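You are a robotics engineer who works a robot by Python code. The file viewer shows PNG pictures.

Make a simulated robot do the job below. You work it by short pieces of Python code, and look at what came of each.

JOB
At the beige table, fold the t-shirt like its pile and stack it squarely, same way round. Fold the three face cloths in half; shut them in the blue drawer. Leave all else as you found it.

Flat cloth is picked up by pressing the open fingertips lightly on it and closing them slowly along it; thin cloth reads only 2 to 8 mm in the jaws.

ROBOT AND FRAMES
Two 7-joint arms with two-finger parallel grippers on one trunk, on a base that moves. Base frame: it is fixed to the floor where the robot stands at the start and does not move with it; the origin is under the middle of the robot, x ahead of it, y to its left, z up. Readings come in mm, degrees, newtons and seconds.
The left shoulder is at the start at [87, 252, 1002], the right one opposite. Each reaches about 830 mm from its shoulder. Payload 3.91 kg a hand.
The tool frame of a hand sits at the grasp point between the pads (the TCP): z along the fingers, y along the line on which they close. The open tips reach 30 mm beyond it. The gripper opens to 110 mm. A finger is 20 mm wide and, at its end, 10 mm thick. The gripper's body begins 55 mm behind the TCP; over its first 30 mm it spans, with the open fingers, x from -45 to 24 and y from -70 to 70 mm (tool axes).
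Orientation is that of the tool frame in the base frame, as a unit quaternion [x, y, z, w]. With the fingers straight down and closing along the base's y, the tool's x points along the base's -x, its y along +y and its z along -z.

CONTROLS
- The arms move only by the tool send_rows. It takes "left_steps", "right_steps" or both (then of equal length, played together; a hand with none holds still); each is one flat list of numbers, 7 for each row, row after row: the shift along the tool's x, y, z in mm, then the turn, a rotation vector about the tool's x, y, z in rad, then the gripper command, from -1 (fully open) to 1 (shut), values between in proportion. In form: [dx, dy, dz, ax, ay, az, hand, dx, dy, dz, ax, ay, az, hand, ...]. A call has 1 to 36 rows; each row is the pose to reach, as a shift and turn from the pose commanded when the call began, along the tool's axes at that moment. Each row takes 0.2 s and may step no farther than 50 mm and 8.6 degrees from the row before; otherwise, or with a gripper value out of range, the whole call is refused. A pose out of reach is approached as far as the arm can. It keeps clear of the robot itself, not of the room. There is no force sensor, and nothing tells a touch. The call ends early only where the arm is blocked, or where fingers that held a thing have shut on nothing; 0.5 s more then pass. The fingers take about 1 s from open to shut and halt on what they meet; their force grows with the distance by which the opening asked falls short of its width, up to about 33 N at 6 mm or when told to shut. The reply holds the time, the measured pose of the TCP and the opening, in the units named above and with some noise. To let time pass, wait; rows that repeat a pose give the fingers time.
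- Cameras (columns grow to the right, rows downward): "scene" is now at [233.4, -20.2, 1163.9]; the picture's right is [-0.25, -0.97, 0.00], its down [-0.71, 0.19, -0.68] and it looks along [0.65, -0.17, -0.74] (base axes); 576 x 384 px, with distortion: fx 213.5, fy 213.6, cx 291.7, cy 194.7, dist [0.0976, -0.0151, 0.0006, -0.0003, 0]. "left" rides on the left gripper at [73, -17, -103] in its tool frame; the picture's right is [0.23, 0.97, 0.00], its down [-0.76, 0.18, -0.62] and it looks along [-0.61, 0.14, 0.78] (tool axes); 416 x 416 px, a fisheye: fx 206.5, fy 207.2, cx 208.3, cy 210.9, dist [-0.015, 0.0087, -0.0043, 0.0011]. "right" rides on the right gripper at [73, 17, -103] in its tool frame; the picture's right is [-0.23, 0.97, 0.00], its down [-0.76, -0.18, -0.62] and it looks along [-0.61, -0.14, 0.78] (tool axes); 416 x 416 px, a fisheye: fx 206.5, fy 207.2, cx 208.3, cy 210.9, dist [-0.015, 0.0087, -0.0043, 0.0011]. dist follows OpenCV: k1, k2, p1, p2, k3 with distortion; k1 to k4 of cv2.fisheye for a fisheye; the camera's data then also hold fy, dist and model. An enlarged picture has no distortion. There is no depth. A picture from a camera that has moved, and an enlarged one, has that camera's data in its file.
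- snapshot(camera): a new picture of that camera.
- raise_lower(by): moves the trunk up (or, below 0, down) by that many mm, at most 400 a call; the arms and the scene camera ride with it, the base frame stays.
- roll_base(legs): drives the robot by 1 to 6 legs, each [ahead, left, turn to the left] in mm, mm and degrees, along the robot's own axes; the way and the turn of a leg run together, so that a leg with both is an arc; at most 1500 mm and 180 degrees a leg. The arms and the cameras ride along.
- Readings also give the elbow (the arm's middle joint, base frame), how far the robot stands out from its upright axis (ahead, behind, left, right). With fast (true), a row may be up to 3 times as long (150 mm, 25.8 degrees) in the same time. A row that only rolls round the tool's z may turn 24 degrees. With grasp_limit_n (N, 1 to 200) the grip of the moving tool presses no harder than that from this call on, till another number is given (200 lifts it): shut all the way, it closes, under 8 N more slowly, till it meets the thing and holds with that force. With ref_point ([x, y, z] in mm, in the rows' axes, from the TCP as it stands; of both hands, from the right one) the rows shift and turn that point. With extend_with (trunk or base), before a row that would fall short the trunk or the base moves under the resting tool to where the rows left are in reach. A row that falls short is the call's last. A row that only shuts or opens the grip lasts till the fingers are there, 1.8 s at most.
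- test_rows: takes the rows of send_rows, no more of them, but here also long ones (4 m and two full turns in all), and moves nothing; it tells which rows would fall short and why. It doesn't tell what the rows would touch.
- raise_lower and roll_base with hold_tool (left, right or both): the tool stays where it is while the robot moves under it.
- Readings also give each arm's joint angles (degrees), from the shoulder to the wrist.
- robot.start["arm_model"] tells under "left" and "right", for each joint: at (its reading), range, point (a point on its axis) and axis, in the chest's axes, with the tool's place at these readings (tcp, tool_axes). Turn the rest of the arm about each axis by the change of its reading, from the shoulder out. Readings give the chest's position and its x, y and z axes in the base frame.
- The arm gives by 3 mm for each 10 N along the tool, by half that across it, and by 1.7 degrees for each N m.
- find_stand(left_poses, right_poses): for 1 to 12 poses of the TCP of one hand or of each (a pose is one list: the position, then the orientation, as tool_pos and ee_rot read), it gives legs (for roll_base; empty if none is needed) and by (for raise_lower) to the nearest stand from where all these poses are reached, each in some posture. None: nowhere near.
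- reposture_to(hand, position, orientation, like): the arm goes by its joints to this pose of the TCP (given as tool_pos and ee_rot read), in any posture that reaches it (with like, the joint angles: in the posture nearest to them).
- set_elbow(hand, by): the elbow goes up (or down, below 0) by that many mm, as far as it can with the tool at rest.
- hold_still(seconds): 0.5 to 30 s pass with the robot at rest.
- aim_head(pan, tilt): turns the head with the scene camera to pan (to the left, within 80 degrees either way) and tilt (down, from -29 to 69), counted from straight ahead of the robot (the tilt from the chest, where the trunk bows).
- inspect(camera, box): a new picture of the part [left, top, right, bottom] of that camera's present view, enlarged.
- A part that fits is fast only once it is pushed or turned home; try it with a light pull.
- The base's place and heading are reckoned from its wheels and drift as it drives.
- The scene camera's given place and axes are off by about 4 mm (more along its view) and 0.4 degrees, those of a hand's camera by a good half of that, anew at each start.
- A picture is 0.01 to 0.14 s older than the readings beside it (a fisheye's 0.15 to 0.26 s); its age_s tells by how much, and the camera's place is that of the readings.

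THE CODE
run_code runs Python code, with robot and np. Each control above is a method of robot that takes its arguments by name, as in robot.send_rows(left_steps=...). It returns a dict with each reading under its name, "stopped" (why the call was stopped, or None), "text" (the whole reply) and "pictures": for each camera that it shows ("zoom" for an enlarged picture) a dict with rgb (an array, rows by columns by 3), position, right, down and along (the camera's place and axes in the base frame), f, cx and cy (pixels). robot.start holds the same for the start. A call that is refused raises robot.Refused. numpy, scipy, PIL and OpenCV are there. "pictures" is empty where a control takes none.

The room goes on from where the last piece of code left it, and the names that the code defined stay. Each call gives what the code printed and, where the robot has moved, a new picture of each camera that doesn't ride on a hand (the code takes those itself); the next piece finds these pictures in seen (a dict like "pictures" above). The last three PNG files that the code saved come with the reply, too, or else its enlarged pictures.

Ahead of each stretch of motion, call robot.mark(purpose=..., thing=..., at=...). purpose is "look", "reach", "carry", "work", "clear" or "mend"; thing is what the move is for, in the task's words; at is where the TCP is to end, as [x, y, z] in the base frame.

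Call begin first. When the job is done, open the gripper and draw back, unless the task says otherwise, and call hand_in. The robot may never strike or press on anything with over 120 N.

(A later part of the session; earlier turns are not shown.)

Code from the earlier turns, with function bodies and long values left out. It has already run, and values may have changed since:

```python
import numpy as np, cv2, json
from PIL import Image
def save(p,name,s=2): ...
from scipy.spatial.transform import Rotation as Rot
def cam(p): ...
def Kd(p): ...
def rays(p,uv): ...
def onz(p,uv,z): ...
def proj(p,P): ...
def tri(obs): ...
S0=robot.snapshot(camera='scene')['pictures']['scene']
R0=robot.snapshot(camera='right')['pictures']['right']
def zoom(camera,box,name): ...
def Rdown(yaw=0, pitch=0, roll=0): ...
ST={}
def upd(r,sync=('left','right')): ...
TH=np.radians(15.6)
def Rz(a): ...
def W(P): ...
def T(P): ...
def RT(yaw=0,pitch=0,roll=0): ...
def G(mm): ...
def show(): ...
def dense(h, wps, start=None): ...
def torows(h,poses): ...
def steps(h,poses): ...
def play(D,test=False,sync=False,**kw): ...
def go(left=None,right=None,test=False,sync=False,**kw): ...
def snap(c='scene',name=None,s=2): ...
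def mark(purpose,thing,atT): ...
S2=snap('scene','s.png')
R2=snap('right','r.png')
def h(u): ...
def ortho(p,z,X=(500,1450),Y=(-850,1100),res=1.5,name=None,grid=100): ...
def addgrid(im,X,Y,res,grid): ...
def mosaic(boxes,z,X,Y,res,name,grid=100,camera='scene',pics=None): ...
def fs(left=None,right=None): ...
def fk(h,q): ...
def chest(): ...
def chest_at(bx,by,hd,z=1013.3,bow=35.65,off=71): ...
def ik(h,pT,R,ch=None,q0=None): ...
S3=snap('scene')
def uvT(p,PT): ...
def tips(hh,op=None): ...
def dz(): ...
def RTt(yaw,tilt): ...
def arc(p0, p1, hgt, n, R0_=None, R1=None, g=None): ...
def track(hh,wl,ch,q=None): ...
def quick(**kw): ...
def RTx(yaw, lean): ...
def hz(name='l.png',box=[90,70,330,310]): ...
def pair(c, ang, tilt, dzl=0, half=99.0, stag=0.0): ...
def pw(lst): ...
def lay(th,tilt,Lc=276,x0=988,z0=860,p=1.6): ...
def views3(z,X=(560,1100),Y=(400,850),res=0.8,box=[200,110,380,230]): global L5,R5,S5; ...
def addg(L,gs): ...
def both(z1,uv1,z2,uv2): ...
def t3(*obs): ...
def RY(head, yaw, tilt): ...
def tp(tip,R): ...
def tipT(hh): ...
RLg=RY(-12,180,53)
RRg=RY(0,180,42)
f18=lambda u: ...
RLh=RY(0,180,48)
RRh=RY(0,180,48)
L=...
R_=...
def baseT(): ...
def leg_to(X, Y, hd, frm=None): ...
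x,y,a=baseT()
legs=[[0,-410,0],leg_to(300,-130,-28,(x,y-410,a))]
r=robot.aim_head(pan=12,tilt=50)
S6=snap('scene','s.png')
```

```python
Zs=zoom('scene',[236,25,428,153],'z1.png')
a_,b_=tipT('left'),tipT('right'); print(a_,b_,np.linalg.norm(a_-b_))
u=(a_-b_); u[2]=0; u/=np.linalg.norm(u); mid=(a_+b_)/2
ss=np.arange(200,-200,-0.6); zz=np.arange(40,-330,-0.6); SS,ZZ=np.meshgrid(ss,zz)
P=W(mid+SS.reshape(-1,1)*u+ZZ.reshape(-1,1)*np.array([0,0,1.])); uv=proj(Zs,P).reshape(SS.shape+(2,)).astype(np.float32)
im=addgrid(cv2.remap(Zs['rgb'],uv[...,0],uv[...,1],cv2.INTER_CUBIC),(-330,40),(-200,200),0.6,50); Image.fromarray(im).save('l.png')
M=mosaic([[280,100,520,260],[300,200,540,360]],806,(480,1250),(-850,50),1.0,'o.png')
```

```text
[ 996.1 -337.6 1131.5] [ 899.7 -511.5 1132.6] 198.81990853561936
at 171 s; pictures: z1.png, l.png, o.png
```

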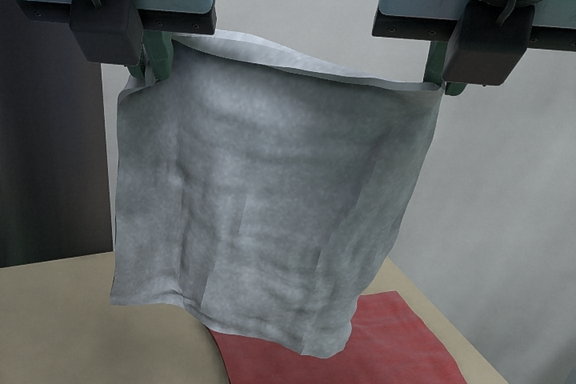

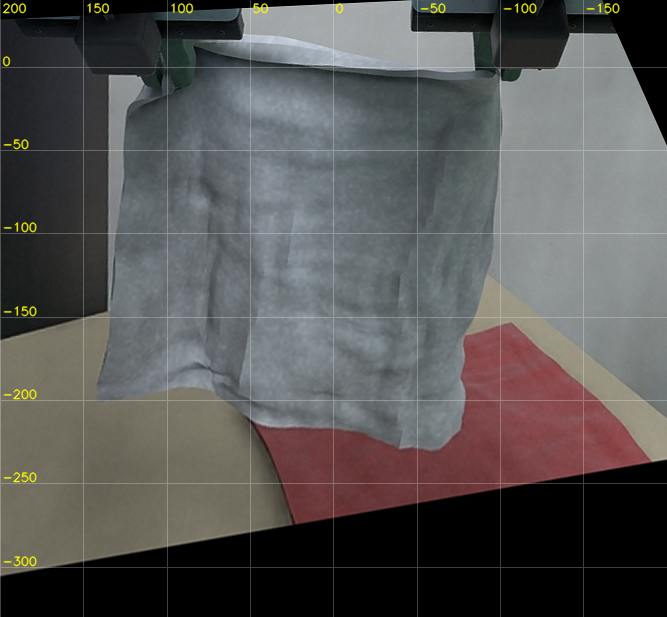

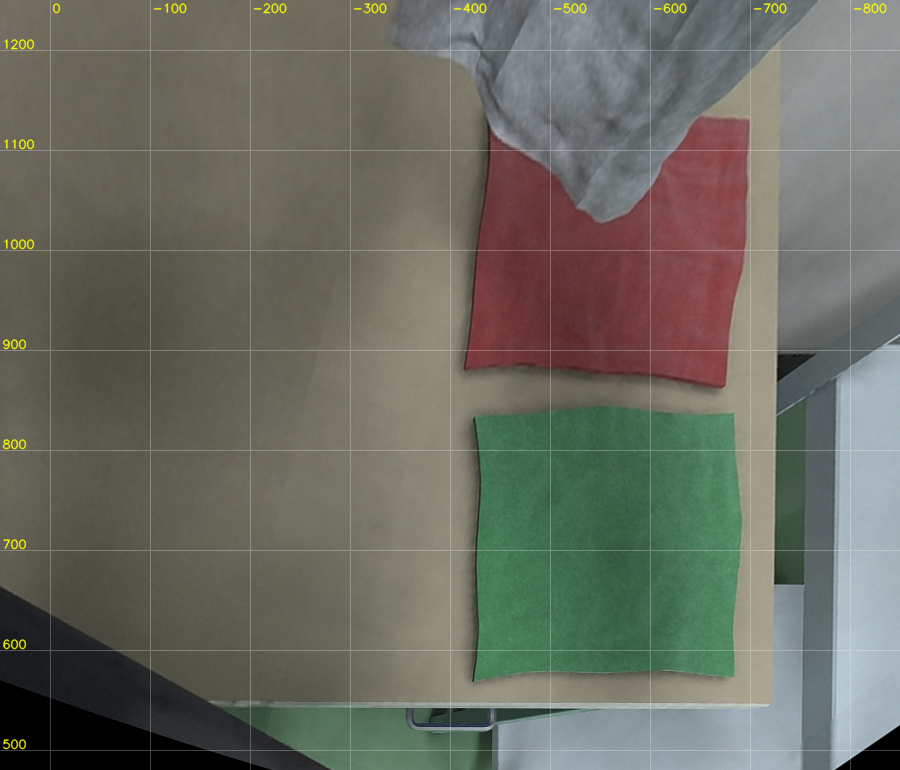

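```python
def duo(c,head,tilt,half=98.,stag=0.,dzl=0.,yl=180,yr=180):
    Rr=Rot.from_euler('z',head,degrees=True); out=[]
    for s,yaw in((1,yl),(-1,yr)):
        tip=np.array(c,float)+Rr.apply([s*stag/2,s*half,0])+[0,0,s*dzl/2]; R=RY(head,yaw,tilt); out.append((tp(tip,R),R))
    return out
seq=[(duo([955,-340,1105],-14,48),4),(duo([955,-275,1060],0,46),4),(duo([925,-275,1020],0,42),3),(duo([850,-275,965],0,32),4),(duo([770,-275,935],0,22),4),(duo([715,-275,925],0,15),4)]
fin=[(duo([760,-275,905],0,15),2),(duo([815,-275,850],0,15),2),(duo([830,-275,820],0,15),2)]
L,R_=pw(seq+fin); r=go(left=L,right=R_,test=True)
if 'every row' in r['text']:
    L,R_=pw(seq); mark('carry','white face cloth',L[-1][0])
    r=go(left=L,right=R_); print(dz(),r['stopped'])
    views3(806,X=(600,1050),Y=(-500,-50),res=0.85,box=[200,110,440,270])
```

```text
left n 29 max step [40.5  3.8]
right n 29 max step [40.5  3.6]
every row is in reach
{'left': ([708.9, -175.6, 952.7], [1.7, 1.4, -1.3], 6.6), 'right': ([707.7, -372.5, 953.2], [0.5, 0.5, -0.8], 3.4)} None
at 176 s; pictures: scene, l.png, o.png
```

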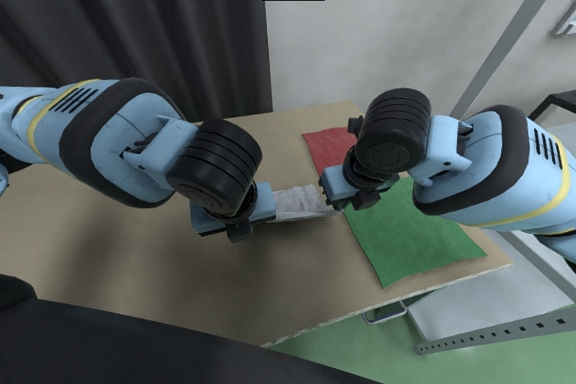

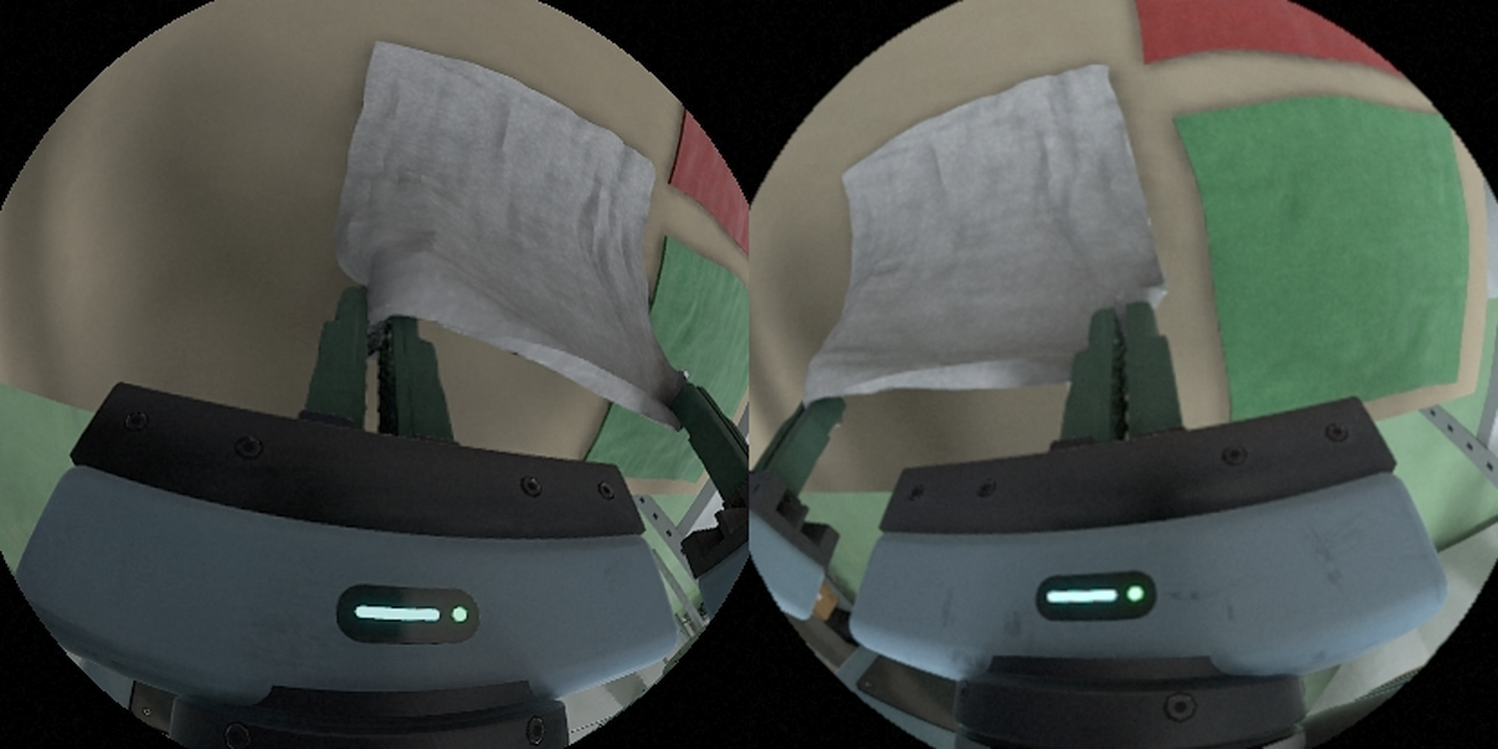

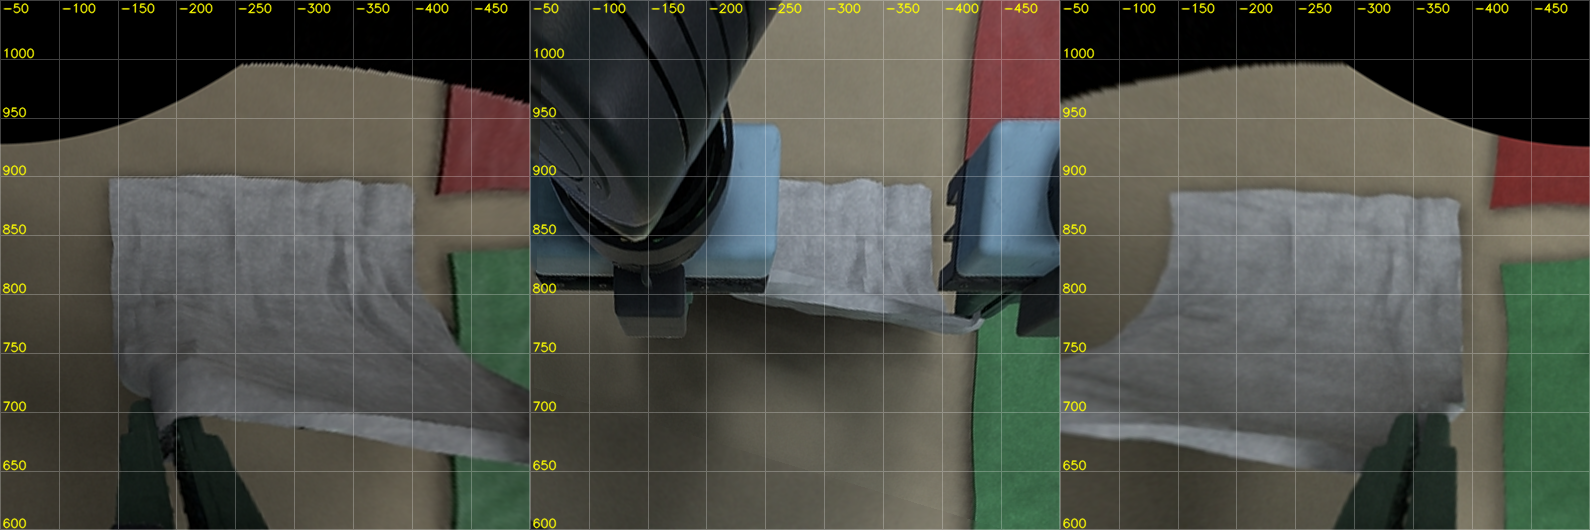

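```python
seq=[(duo([690,-273,922],0,9),2),(duo([672,-272,918],0,5),2),(duo([690,-272,914],0,4),1),(duo([728,-272,905],0,2),2),(duo([778,-272,878],0,0),3),(duo([812,-272,845],0,0),3),(duo([822,-272,830],0,0),2)]
L,R_=pw(seq); r=go(left=L,right=R_,test=True)
if 'every row' in r['text']:
    mark('work','white face cloth: fold in half',L[-1][0])
    r=go(left=L,right=R_); print(dz(),r['stopped'])
    views3(808,X=(650,950),Y=(-450,-100),res=0.66,box=[200,110,440,270])
```

```text
left n 15 max step [20.1  3. ]
right n 15 max step [20.1  3. ]
every row is in reach
{'left': ([822.6, -173.1, 859.0], [0.6, 0.9, -1.0], 6.5), 'right': ([821.6, -369.9, 859.3], [-0.4, 0.1, -0.7], 3.4)} None
at 180 s; pictures: scene, l.png, o.png
```

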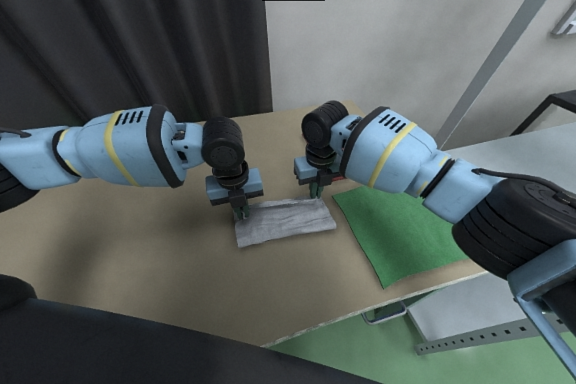

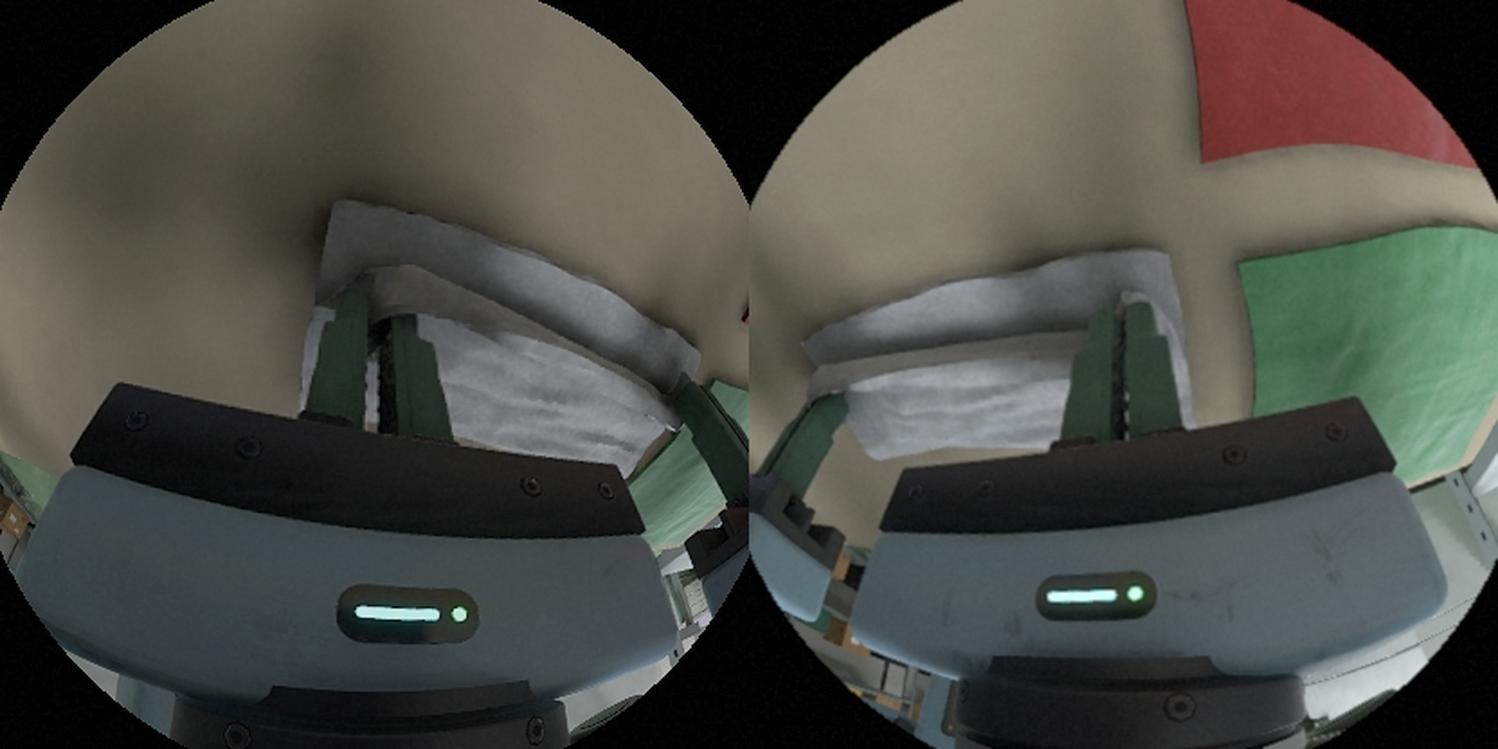

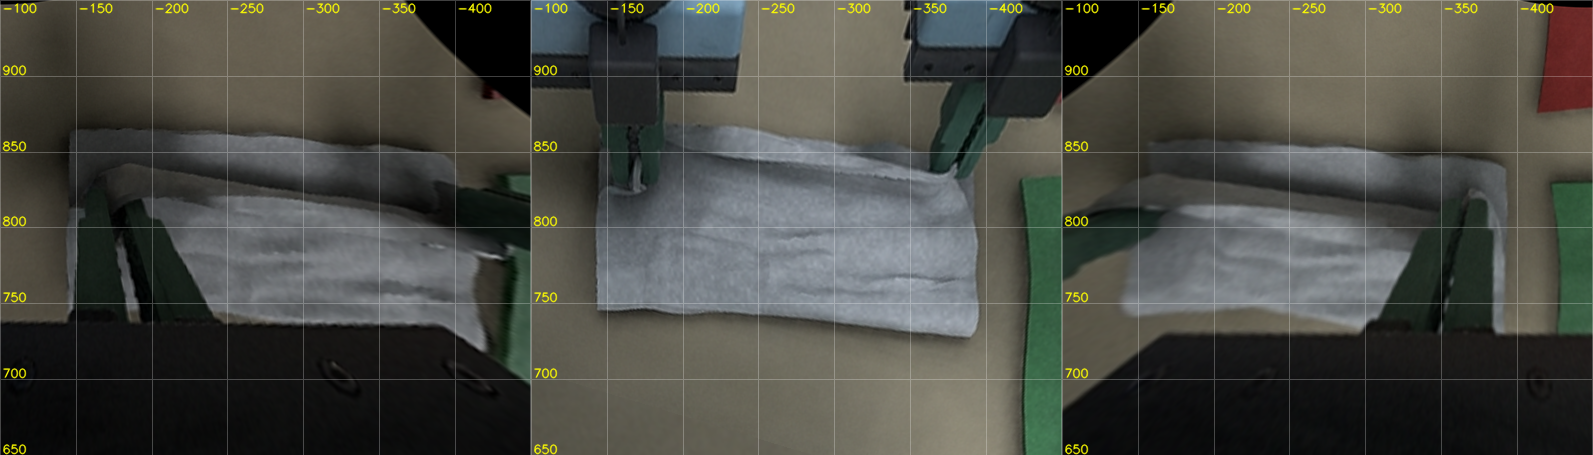

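```python
seq=[(duo([830,-271,819],0,0,stag=6),2),(duo([834,-271,818],0,0,half=100,stag=6),3),(duo([862,-271,828],0,0,half=102,stag=6),3),(duo([880,-290,880],0,8,half=104),3)]
L,R_=pw(seq); gs=[1,G(26),G(30),G(46)]
mark('clear','white face cloth',L[-1][0])
r=go(left=addg(L,gs),right=addg(R_,gs)); print(dz(),r['stopped'])
views3(810,X=(650,950),Y=(-450,-100),res=0.66,box=[215,170,365,270]); a=zoom('scene',[215,170,365,270],'z1.png')
```

```text
{'left': ([876.3, -184.9, 908.6], [0.4, 1.1, -1.1], 46.1), 'right': ([875.9, -394.9, 908.6], [0.0, -0.9, -1.1], 45.7)} None
at 183 s; pictures: scene, l.png, o.png, z1.png
```

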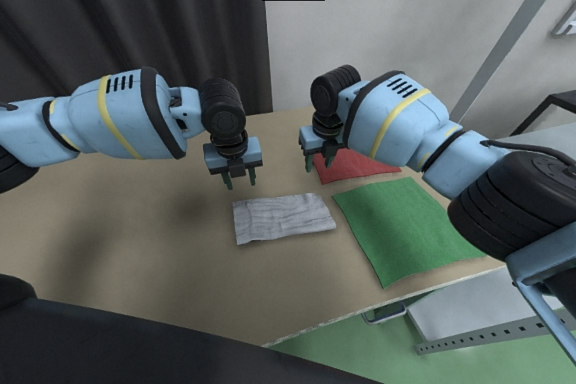

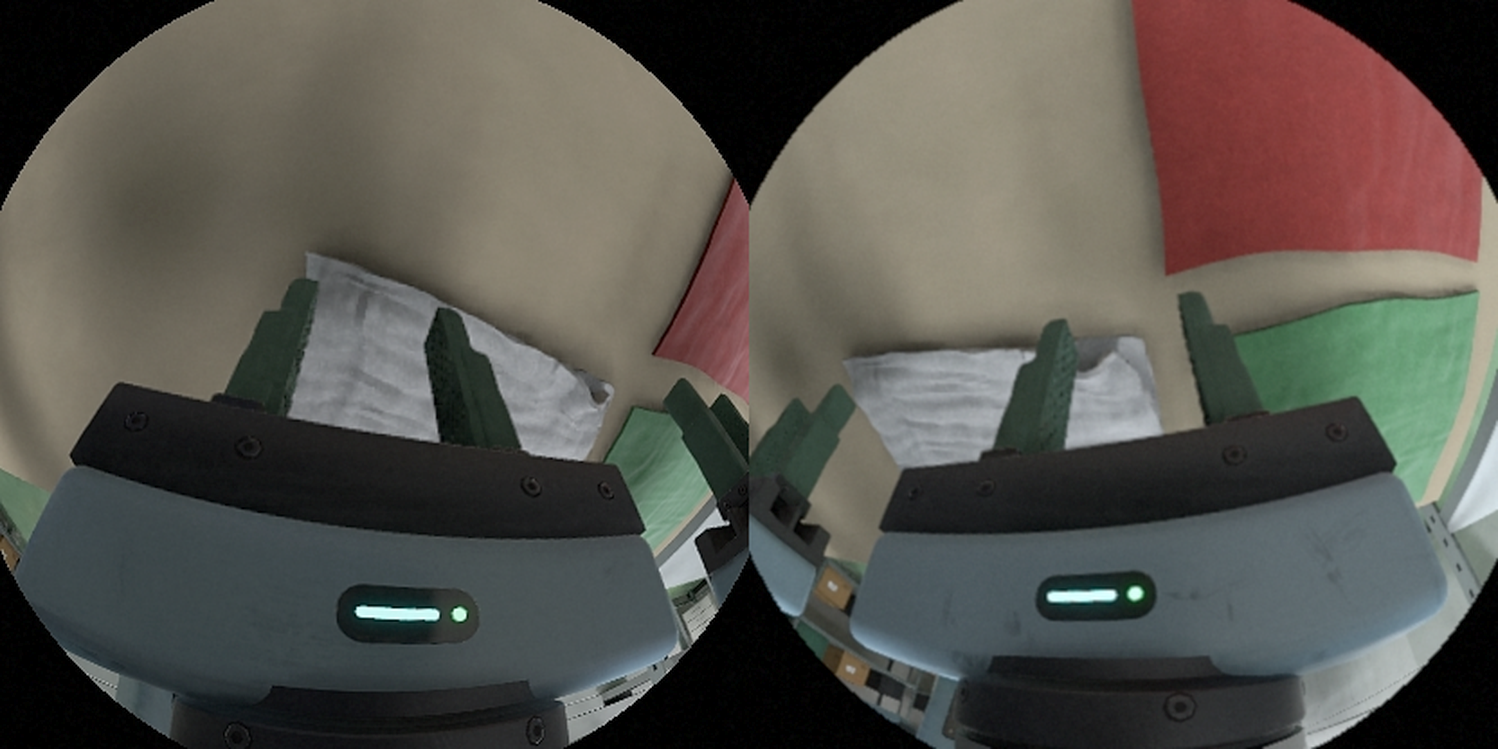

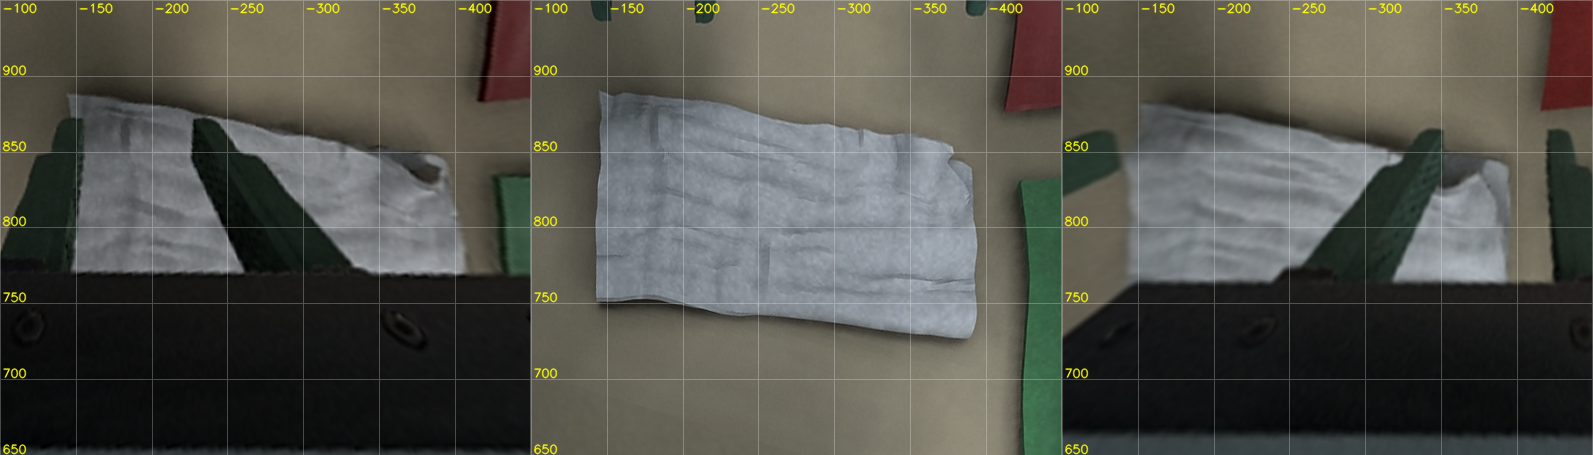

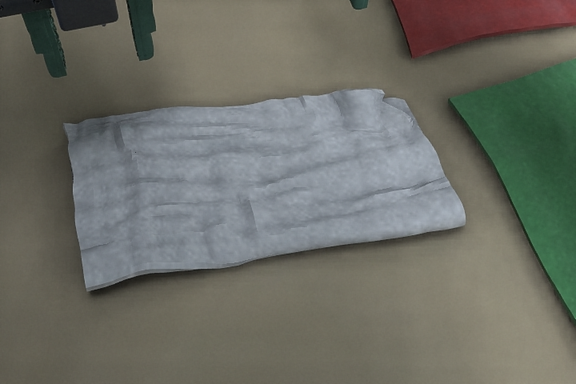

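```python
print('post foot',T(onz(S6,[(419,350)],0)[0]))
mark('reach','red face cloth, near corners',[895,-445,833])
r=robot.roll_base(legs=[leg_to(385,-160,-28.6)]); upd(r); show()
L=[([930,-340,905],RT(-135),G(42),6),([897,-440,862],RT(-92),G(40),6),([896,-443,852],RT(-90),G(40),1)]
R_=[([925,-545,905],RT(135),G(42),6),([884,-645,862],RT(88),G(40),6),([883,-648,852],RT(86),G(40),1)]
r=go(left=L+[([896,-443,830],None,None,1)],right=R_+[([883,-648,830],None,None,1)],test=True)
if 'every row' in r['text']:
    r=go(left=L,right=R_); show()
    L5=snap('left');R5=snap('right')
    a=ortho(L5,805,(800,1000),(-560,-360),0.4,grid=50); b=ortho(R5,805,(800,1000),(-740,-540),0.4,grid=50)
    Image.fromarray(np.hstack([a,b])).save('l.png')
```

```text
post foot [ 437.5 -806.5    0. ]
left T [ 956.  -228.1  909.1] cmd [ 956.  -228.1  909.1] z [0.14, 0.0, -0.99] y [-0.0, -1.0, -0.0] open 46.1 elbow [ 893.   78. 1096.] j [113.4, 42.5, -86.7, 102.6, 78.4, -90.6, -91.5]
right T [ 954.9 -438.2  907.9] cmd [ 954.9 -438.2  907.9] z [0.14, -0.0, -0.99] y [-0.0, -1.0, 0.0] open 45.7 elbow [ 633. -525. 1084.] j [111.7, -3.9, -79.6, 48.0, 74.7, -86.3, -157.7]
base T [ 381.3 -159.4] hdg -13.1 chest [ 426.9 -184.6 1127. ] trunk [-382.0, 133.0] clock 184.5 stopped None
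left n 14 max step [22.7  7.6]
right n 14 max step [23.4  7.8]
every row is in reach
left T [ 895.9 -442.8  852.8] cmd [ 896. -443.  852.] z [-0.0, -0.01, -1.0] y [1.0, -0.0, -0.0] open 40.1 elbow [ 846. -138. 1055.] j [107.2, 3.6, -84.5, 61.5, 77.9, -88.5, -3.8]
right T [ 882.2 -647.7  852.7] cmd [ 883. -648.  852.] z [0.0, -0.0, -1.0] y [-1.0, 0.07, 0.0] open 39.7 elbow [ 574. -620. 1051.] j [105.4, 15.0, -74.0, 45.8, 72.2, -90.0, -85.7]
base T [ 381.5 -159.6] hdg -13.1 chest [ 426.5 -184.3 1126.9] trunk [-382.0, 133.0] clock 187.5 stopped None
at 187 s; pictures: scene, l.png
```

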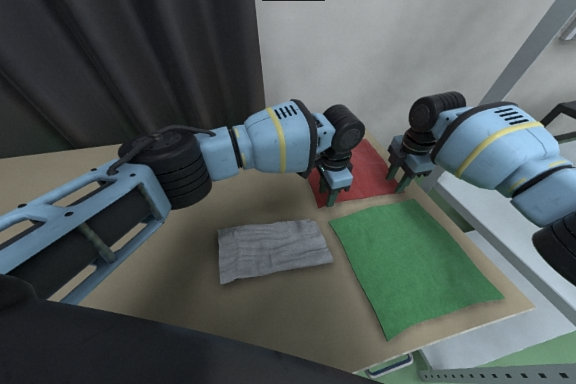

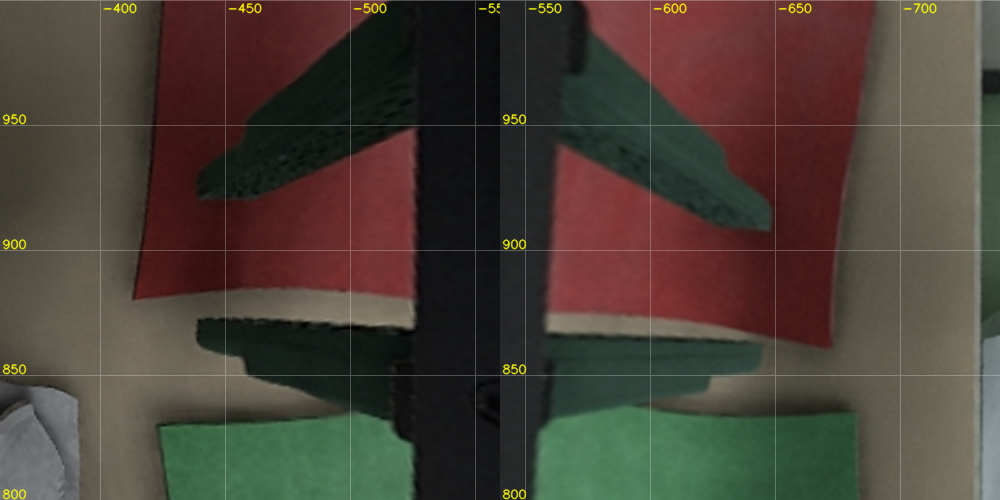

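```python
r=go(left=[([899,-440,841],None,None,1),([899,-440,831.5],None,None,2)],right=[([880,-646,841],None,None,1),([880,-646,830],None,None,2)]); print(dz())
r=go(left=[([902,-440,831.5],None,1,8),(None,None,1,1)],right=[([883,-646,830],None,1,8),(None,None,1,1)]); print(dz(),r['stopped'])
hz(box=[130,90,290,250])
```

```text
{'left': ([898.0, -439.6, 835.9], [-1.0, 0.4, 4.4], 40.0), 'right': ([879.3, -645.3, 834.0], [-0.7, 0.7, 4.0], 39.7)}
{'left': ([903.4, -439.7, 836.1], [1.4, 0.3, 4.6], 4.6), 'right': ([883.6, -645.1, 834.4], [0.6, 0.9, 4.4], 4.7)} None
at 197 s; pictures: scene, l.png
```

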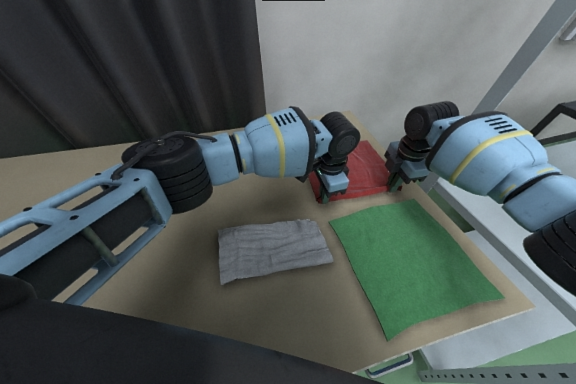

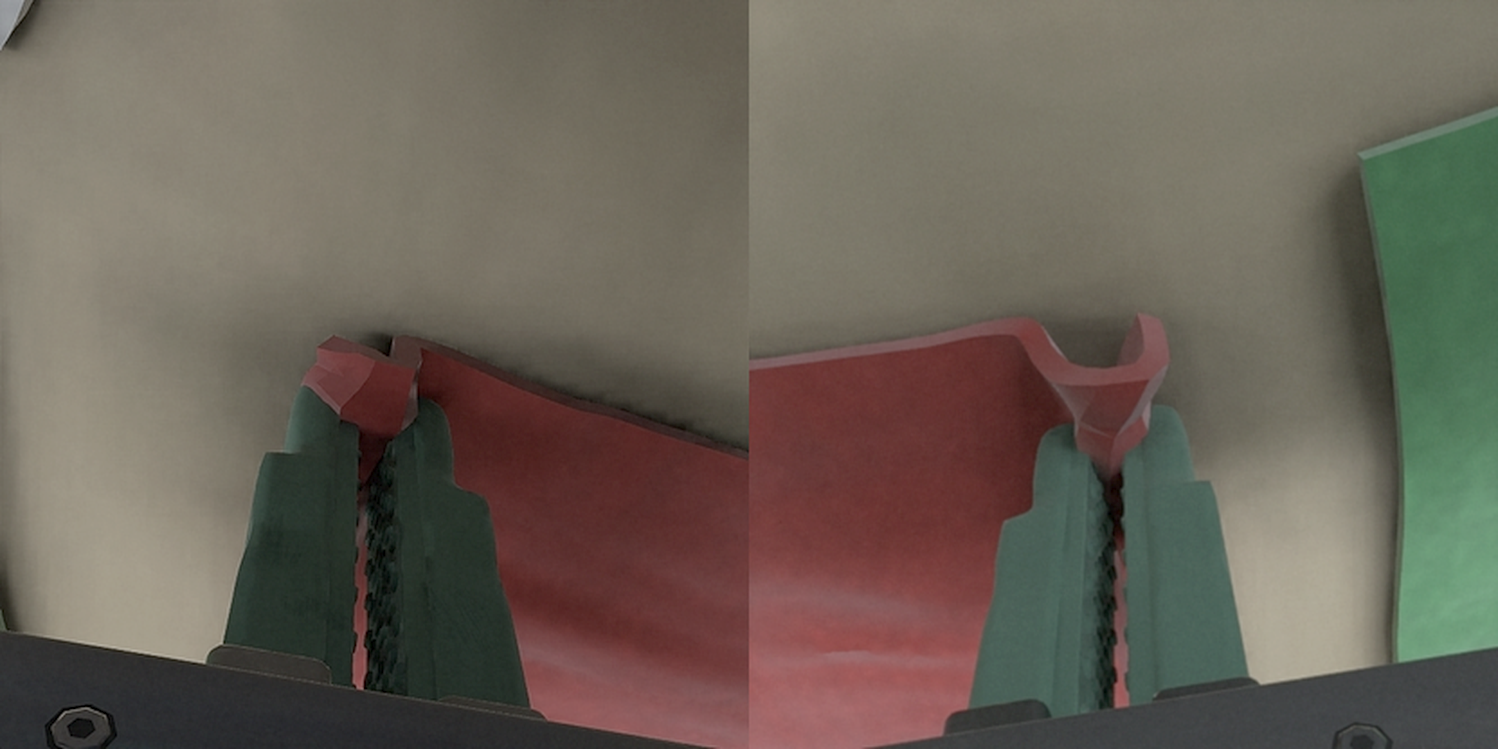

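```python
def duoX(c,head,tilt,half=103.,stag=0.,dzl=0.): return duo(c,head,tilt,half,stag,dzl,yl=-90,yr=90)
seq=[(duoX([895,-543,825],-4.5,0),2),(duoX([915,-538,930],-4,10),4),(duoX([910,-500,1030],-3,18),4),(duoX([890,-430,1068],0,20),3)]
L,R_=pw(seq); r=go(left=L,right=R_,test=True)
if 'every row' in r['text']:
    mark('carry','red face cloth',[690,-150,1070])
    r=go(left=L,right=R_); print(dz(),r['stopped'])
    r=robot.roll_base(legs=[leg_to(200,-170,-25)]); upd(r); show(); print(baseT(),tipT('left'),tipT('right'))
    M=mosaic([[180,120,420,280],[300,120,540,280]],808,(480,1100),(-850,50),1.0,'o.png')
```

```text
left n 13 max step [31.4  2.5]
right n 13 max step [30.   2.5]
every row is in reach
{'left': ([878.9, -327.2, 1095.9], [-0.9, -0.2, -0.3], 4.3), 'right': ([879.8, -532.9, 1096.8], [0.1, 0.1, 0.6], 4.3)} None
left T [ 707.4 -304.1 1096.6] cmd [ 707.4 -304.1 1096.6] z [0.34, 0.02, -0.94] y [0.94, 0.06, 0.34] open 4.3 elbow [ 684.   -4. 1229.] j [138.9, 22.8, -88.1, 98.9, 90.7, -101.6, 13.2]
right T [ 720.1 -509.2 1097.3] cmd [ 720.1 -509.2 1097.3] z [0.34, 0.02, -0.94] y [-0.94, -0.06, -0.34] open 4.3 elbow [ 408. -642. 1145.] j [121.2, 20.0, -65.4, 78.8, 77.6, -98.1, -62.8]
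base T [ 203.3 -173.5] hdg -9.6 chest [ 247.2 -189.4 1126.8] trunk [-381.0, 133.0] clock 201.7 stopped None
(np.float64(203.34033461127623), np.float64(-173.47252900725871), np.float64(-25.2)) [ 717.7 -303.6 1068.4] [ 730.3 -508.6 1069.1]
at 202 s; pictures: scene, o.png
```

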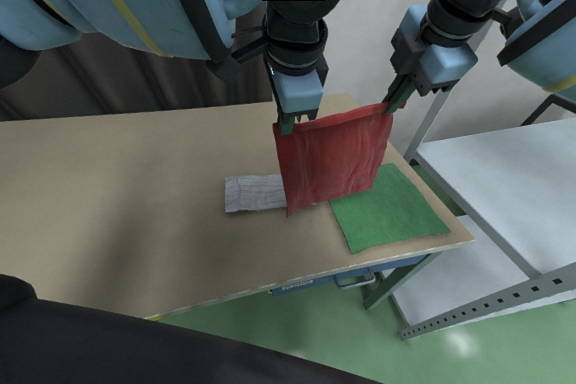

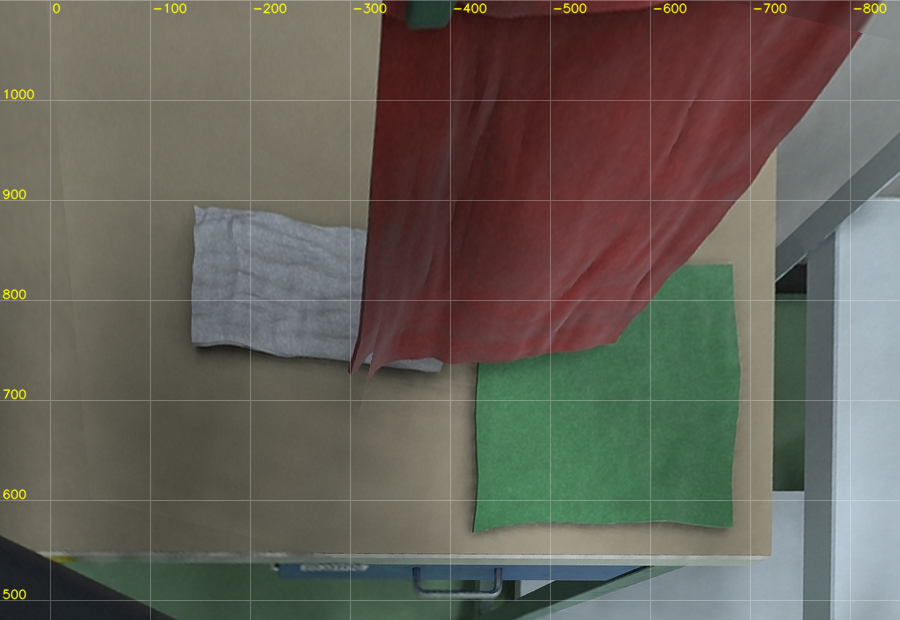

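```python
YR=-240
seq=[(duoX([738,-320,1066],1.5,20),3),(duoX([738,YR,1048],0,18),3),(duoX([700,YR,1003],0,13),3),(duoX([630,YR,948],0,3),4),(duoX([565,YR,915],0,-8),3),(duoX([528,YR,905],0,-14),3)]
fin=[(duoX([580,YR,897],0,-12),2),(duoX([635,YR,868],0,-8),3),(duoX([668,YR,835],0,-5),3),(duoX([676,YR,820],0,-4),2)]
L,R_=pw(seq+fin); r=go(left=L,right=R_,test=True)
if 'every row' in r['text']:
    L,R_=pw(seq); mark('work','red face cloth: fold in half',L[-1][0])
    r=go(left=L,right=R_); print(dz(),r['stopped'])
    views3(806,X=(480,830),Y=(-430,-60),res=0.7,box=[180,150,420,310])
```

```text
left n 29 max step [33.1  3.7]
right n 29 max step [32.7  3.7]
every row is in reach
{'left': ([535.0, -136.8, 934.2], [-0.2, 0.2, 0.1], 4.2), 'right': ([535.7, -342.8, 934.0], [0.5, 0.2, -0.1], 4.2)} None
at 209 s; pictures: scene, l.png, o.png
```

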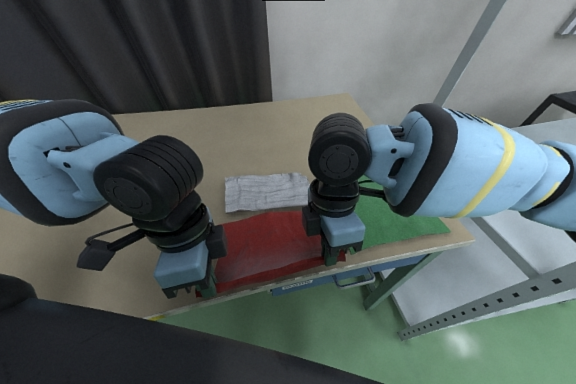

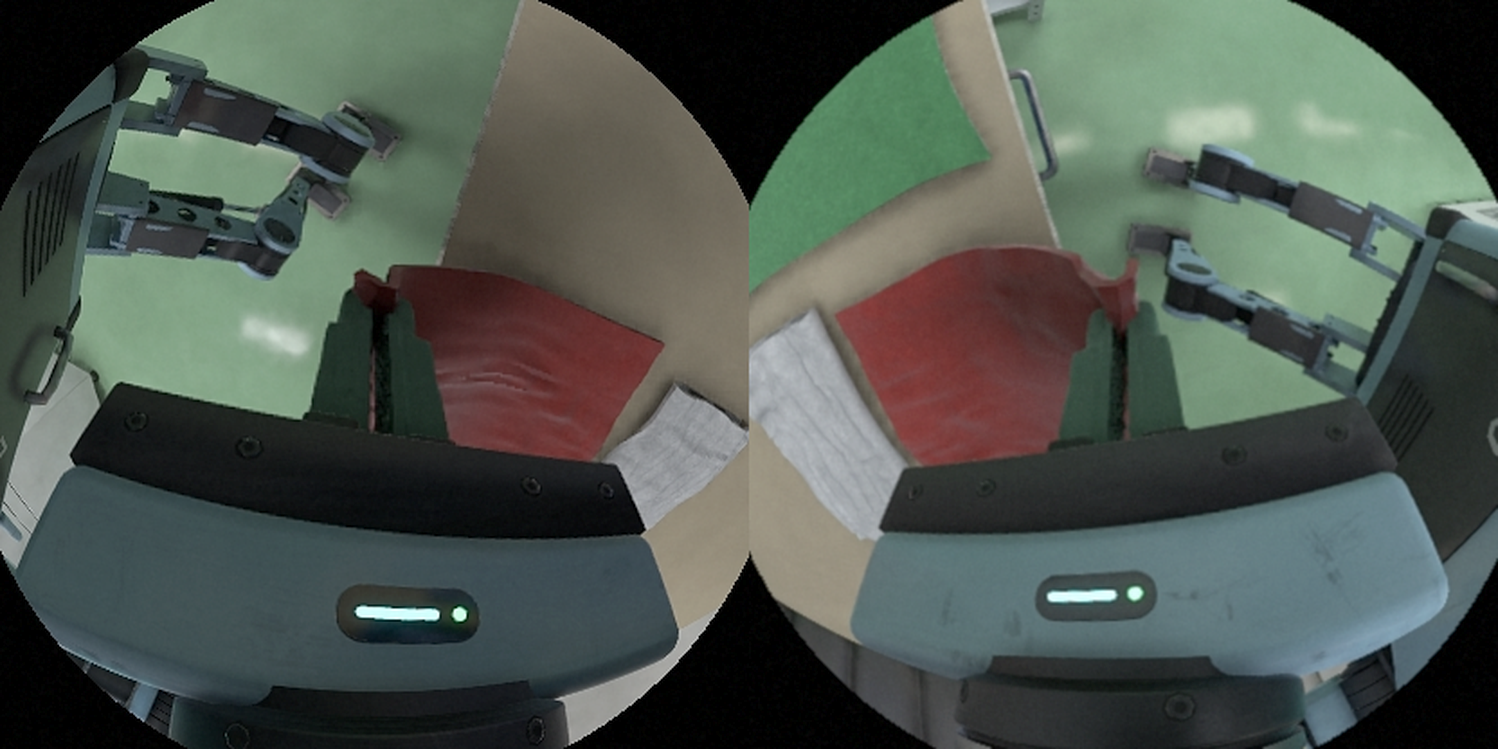

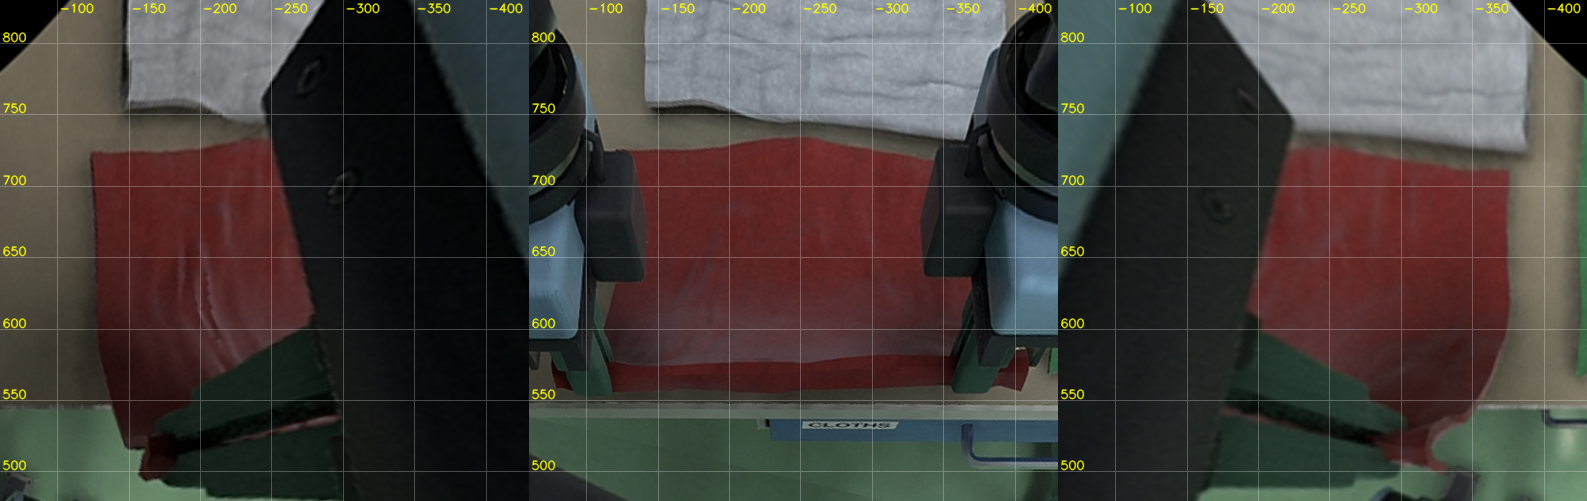

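```python
fin=[(duoX([580,-243,897],1,-12),2),(duoX([635,-247,868],-1,-9),3),(duoX([670,-249,835],-2.5,-8),3),(duoX([680,-249,820],-2.7,-8),2)]
fin[0]=(duoX([580,-243,897],0,-12),2)
L,R_=pw(fin); r=go(left=L,right=R_,test=True)
if 'every row' in r['text']:
    mark('work','red face cloth: fold in half',L[-1][0])
    r=go(left=L,right=R_); print(dz(),r['stopped'])
    views3(809,X=(530,800),Y=(-430,-60),res=0.7,box=[180,150,420,310]); hz()
```

```text
left n 10 max step [27.4  1.1]
right n 10 max step [27.7  1.1]
every row is in reach
{'left': ([689.1, -146.5, 849.3], [0.1, -0.2, -0.4], 4.2), 'right': ([679.7, -352.0, 849.5], [0.3, 0.0, -0.2], 4.2)} None
at 212 s; pictures: scene, o.png, l.png
```

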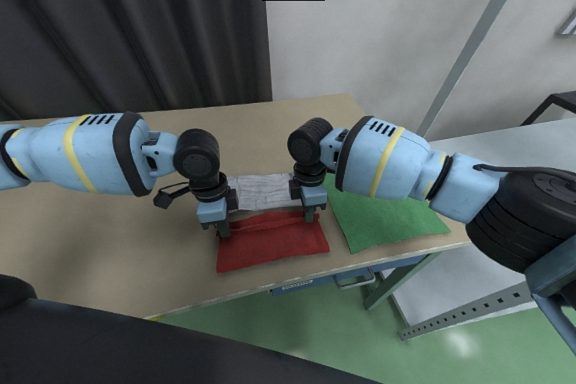

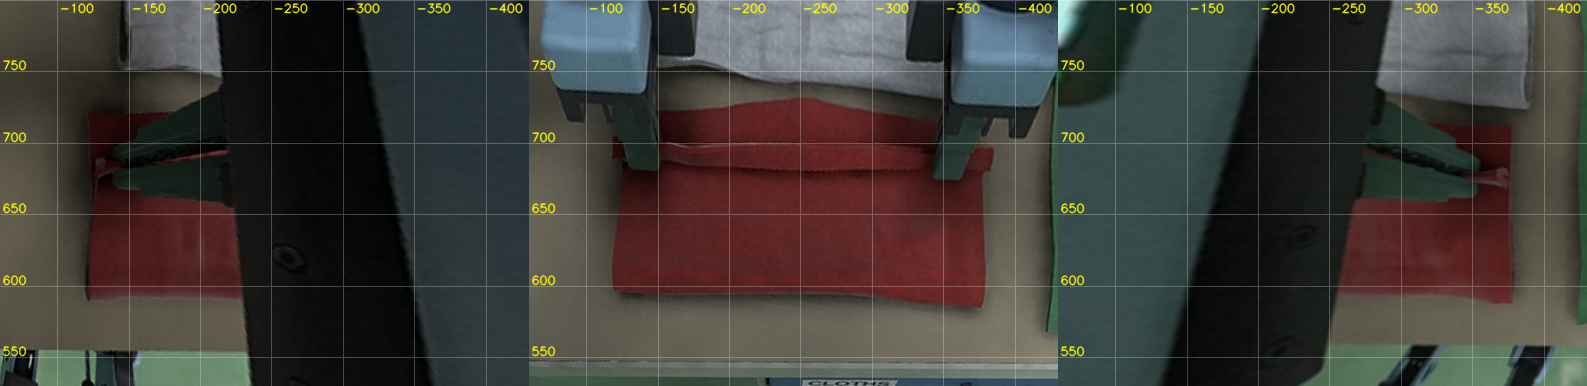

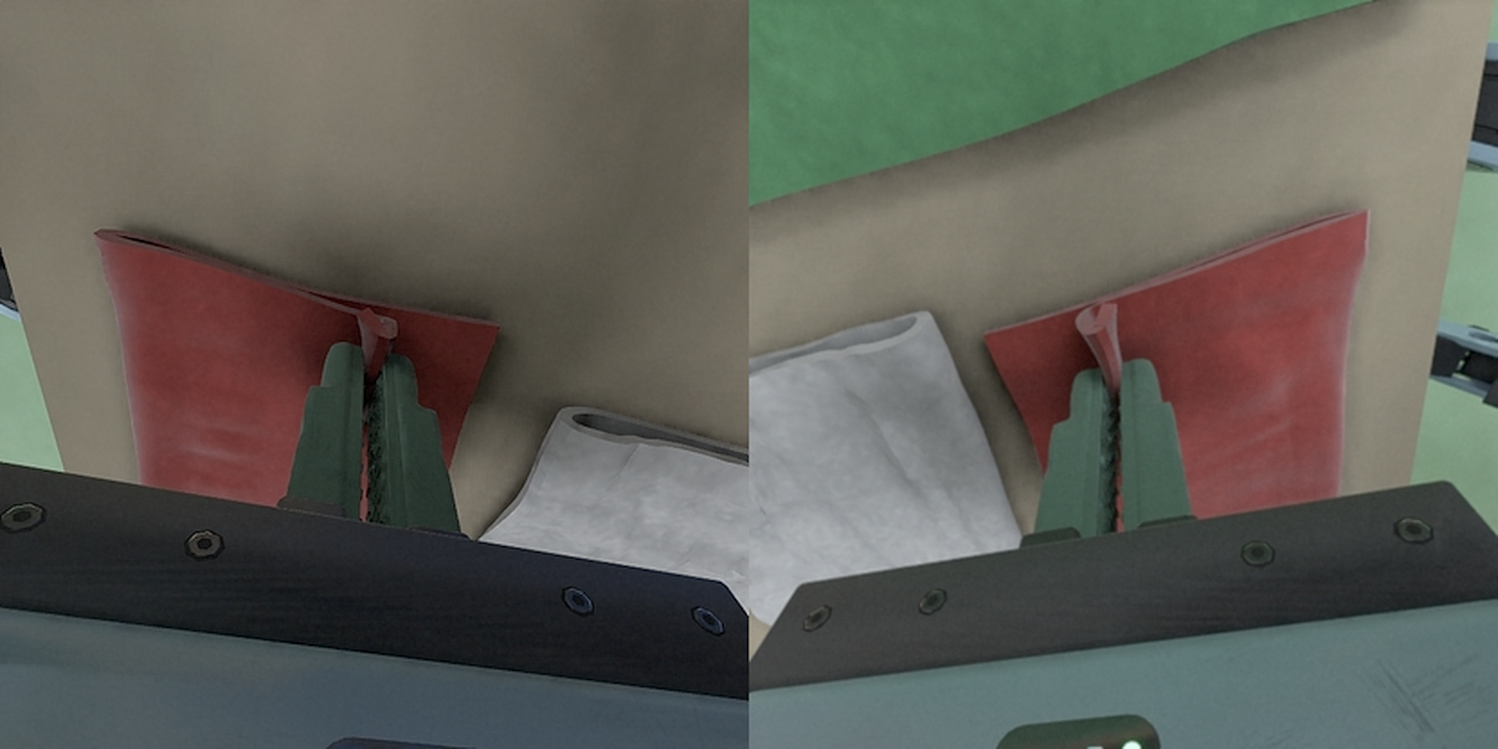

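```python
seq=[(duoX([694,-249,820],-2.7,-8),3),(duoX([722,-249,824],-2.7,-6),3),(duoX([725,-262,868],-2,-2),2)]
L,R_=pw(seq); gs=[G(30),G(36),G(40)]
L=addg(L,gs)+[([640,-400,890],RT(-90),G(40),5),([590,-451,852],RT(-90),G(40),3)]
R_=addg(R_,gs)+[([640,-605,890],RT(90),G(40),5),([592,-655,852],RT(90),G(40),3)]
r=go(left=L+[([590,-451,830],None,None,1),([545,-451,900],None,None,3),([680,-451,850],None,None,4)],right=R_+[([592,-655,830],None,None,1),([545,-655,900],None,None,3),([680,-655,850],None,None,4)],test=True)
mark('clear','red face cloth',L[2][0])
r=go(left=L[:3],right=R_[:3]); show()
views3(811,X=(530,800),Y=(-430,-60),res=0.7,box=[180,150,420,310]); hz()
```

```text
left n 24 max step [66.7  2. ]
right n 24 max step [66.1  2. ]
every row is in reach
left T [ 729.8 -158.9  897.2] cmd [ 729.6 -159.1  898. ] z [-0.03, -0.0, -1.0] y [1.0, -0.03, -0.03] open 40.6 elbow [ 685.  145. 1114.] j [118.8, 50.4, -95.3, 111.2, 90.2, -85.0, -6.0]
right T [ 722.8 -364.8  897.6] cmd [ 722.5 -365.   898. ] z [-0.04, 0.0, -1.0] y [-1.0, 0.04, 0.04] open 38.3 elbow [ 471. -533. 1092.] j [114.2, -1.0, -88.1, 63.0, 86.5, -91.2, -49.1]
base T [ 203.  -173.4] hdg -9.6 chest [ 248.  -188.9 1125.7] trunk [-381.0, 133.0] clock 214.1 stopped None
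at 214 s; pictures: scene, o.png, l.png
```

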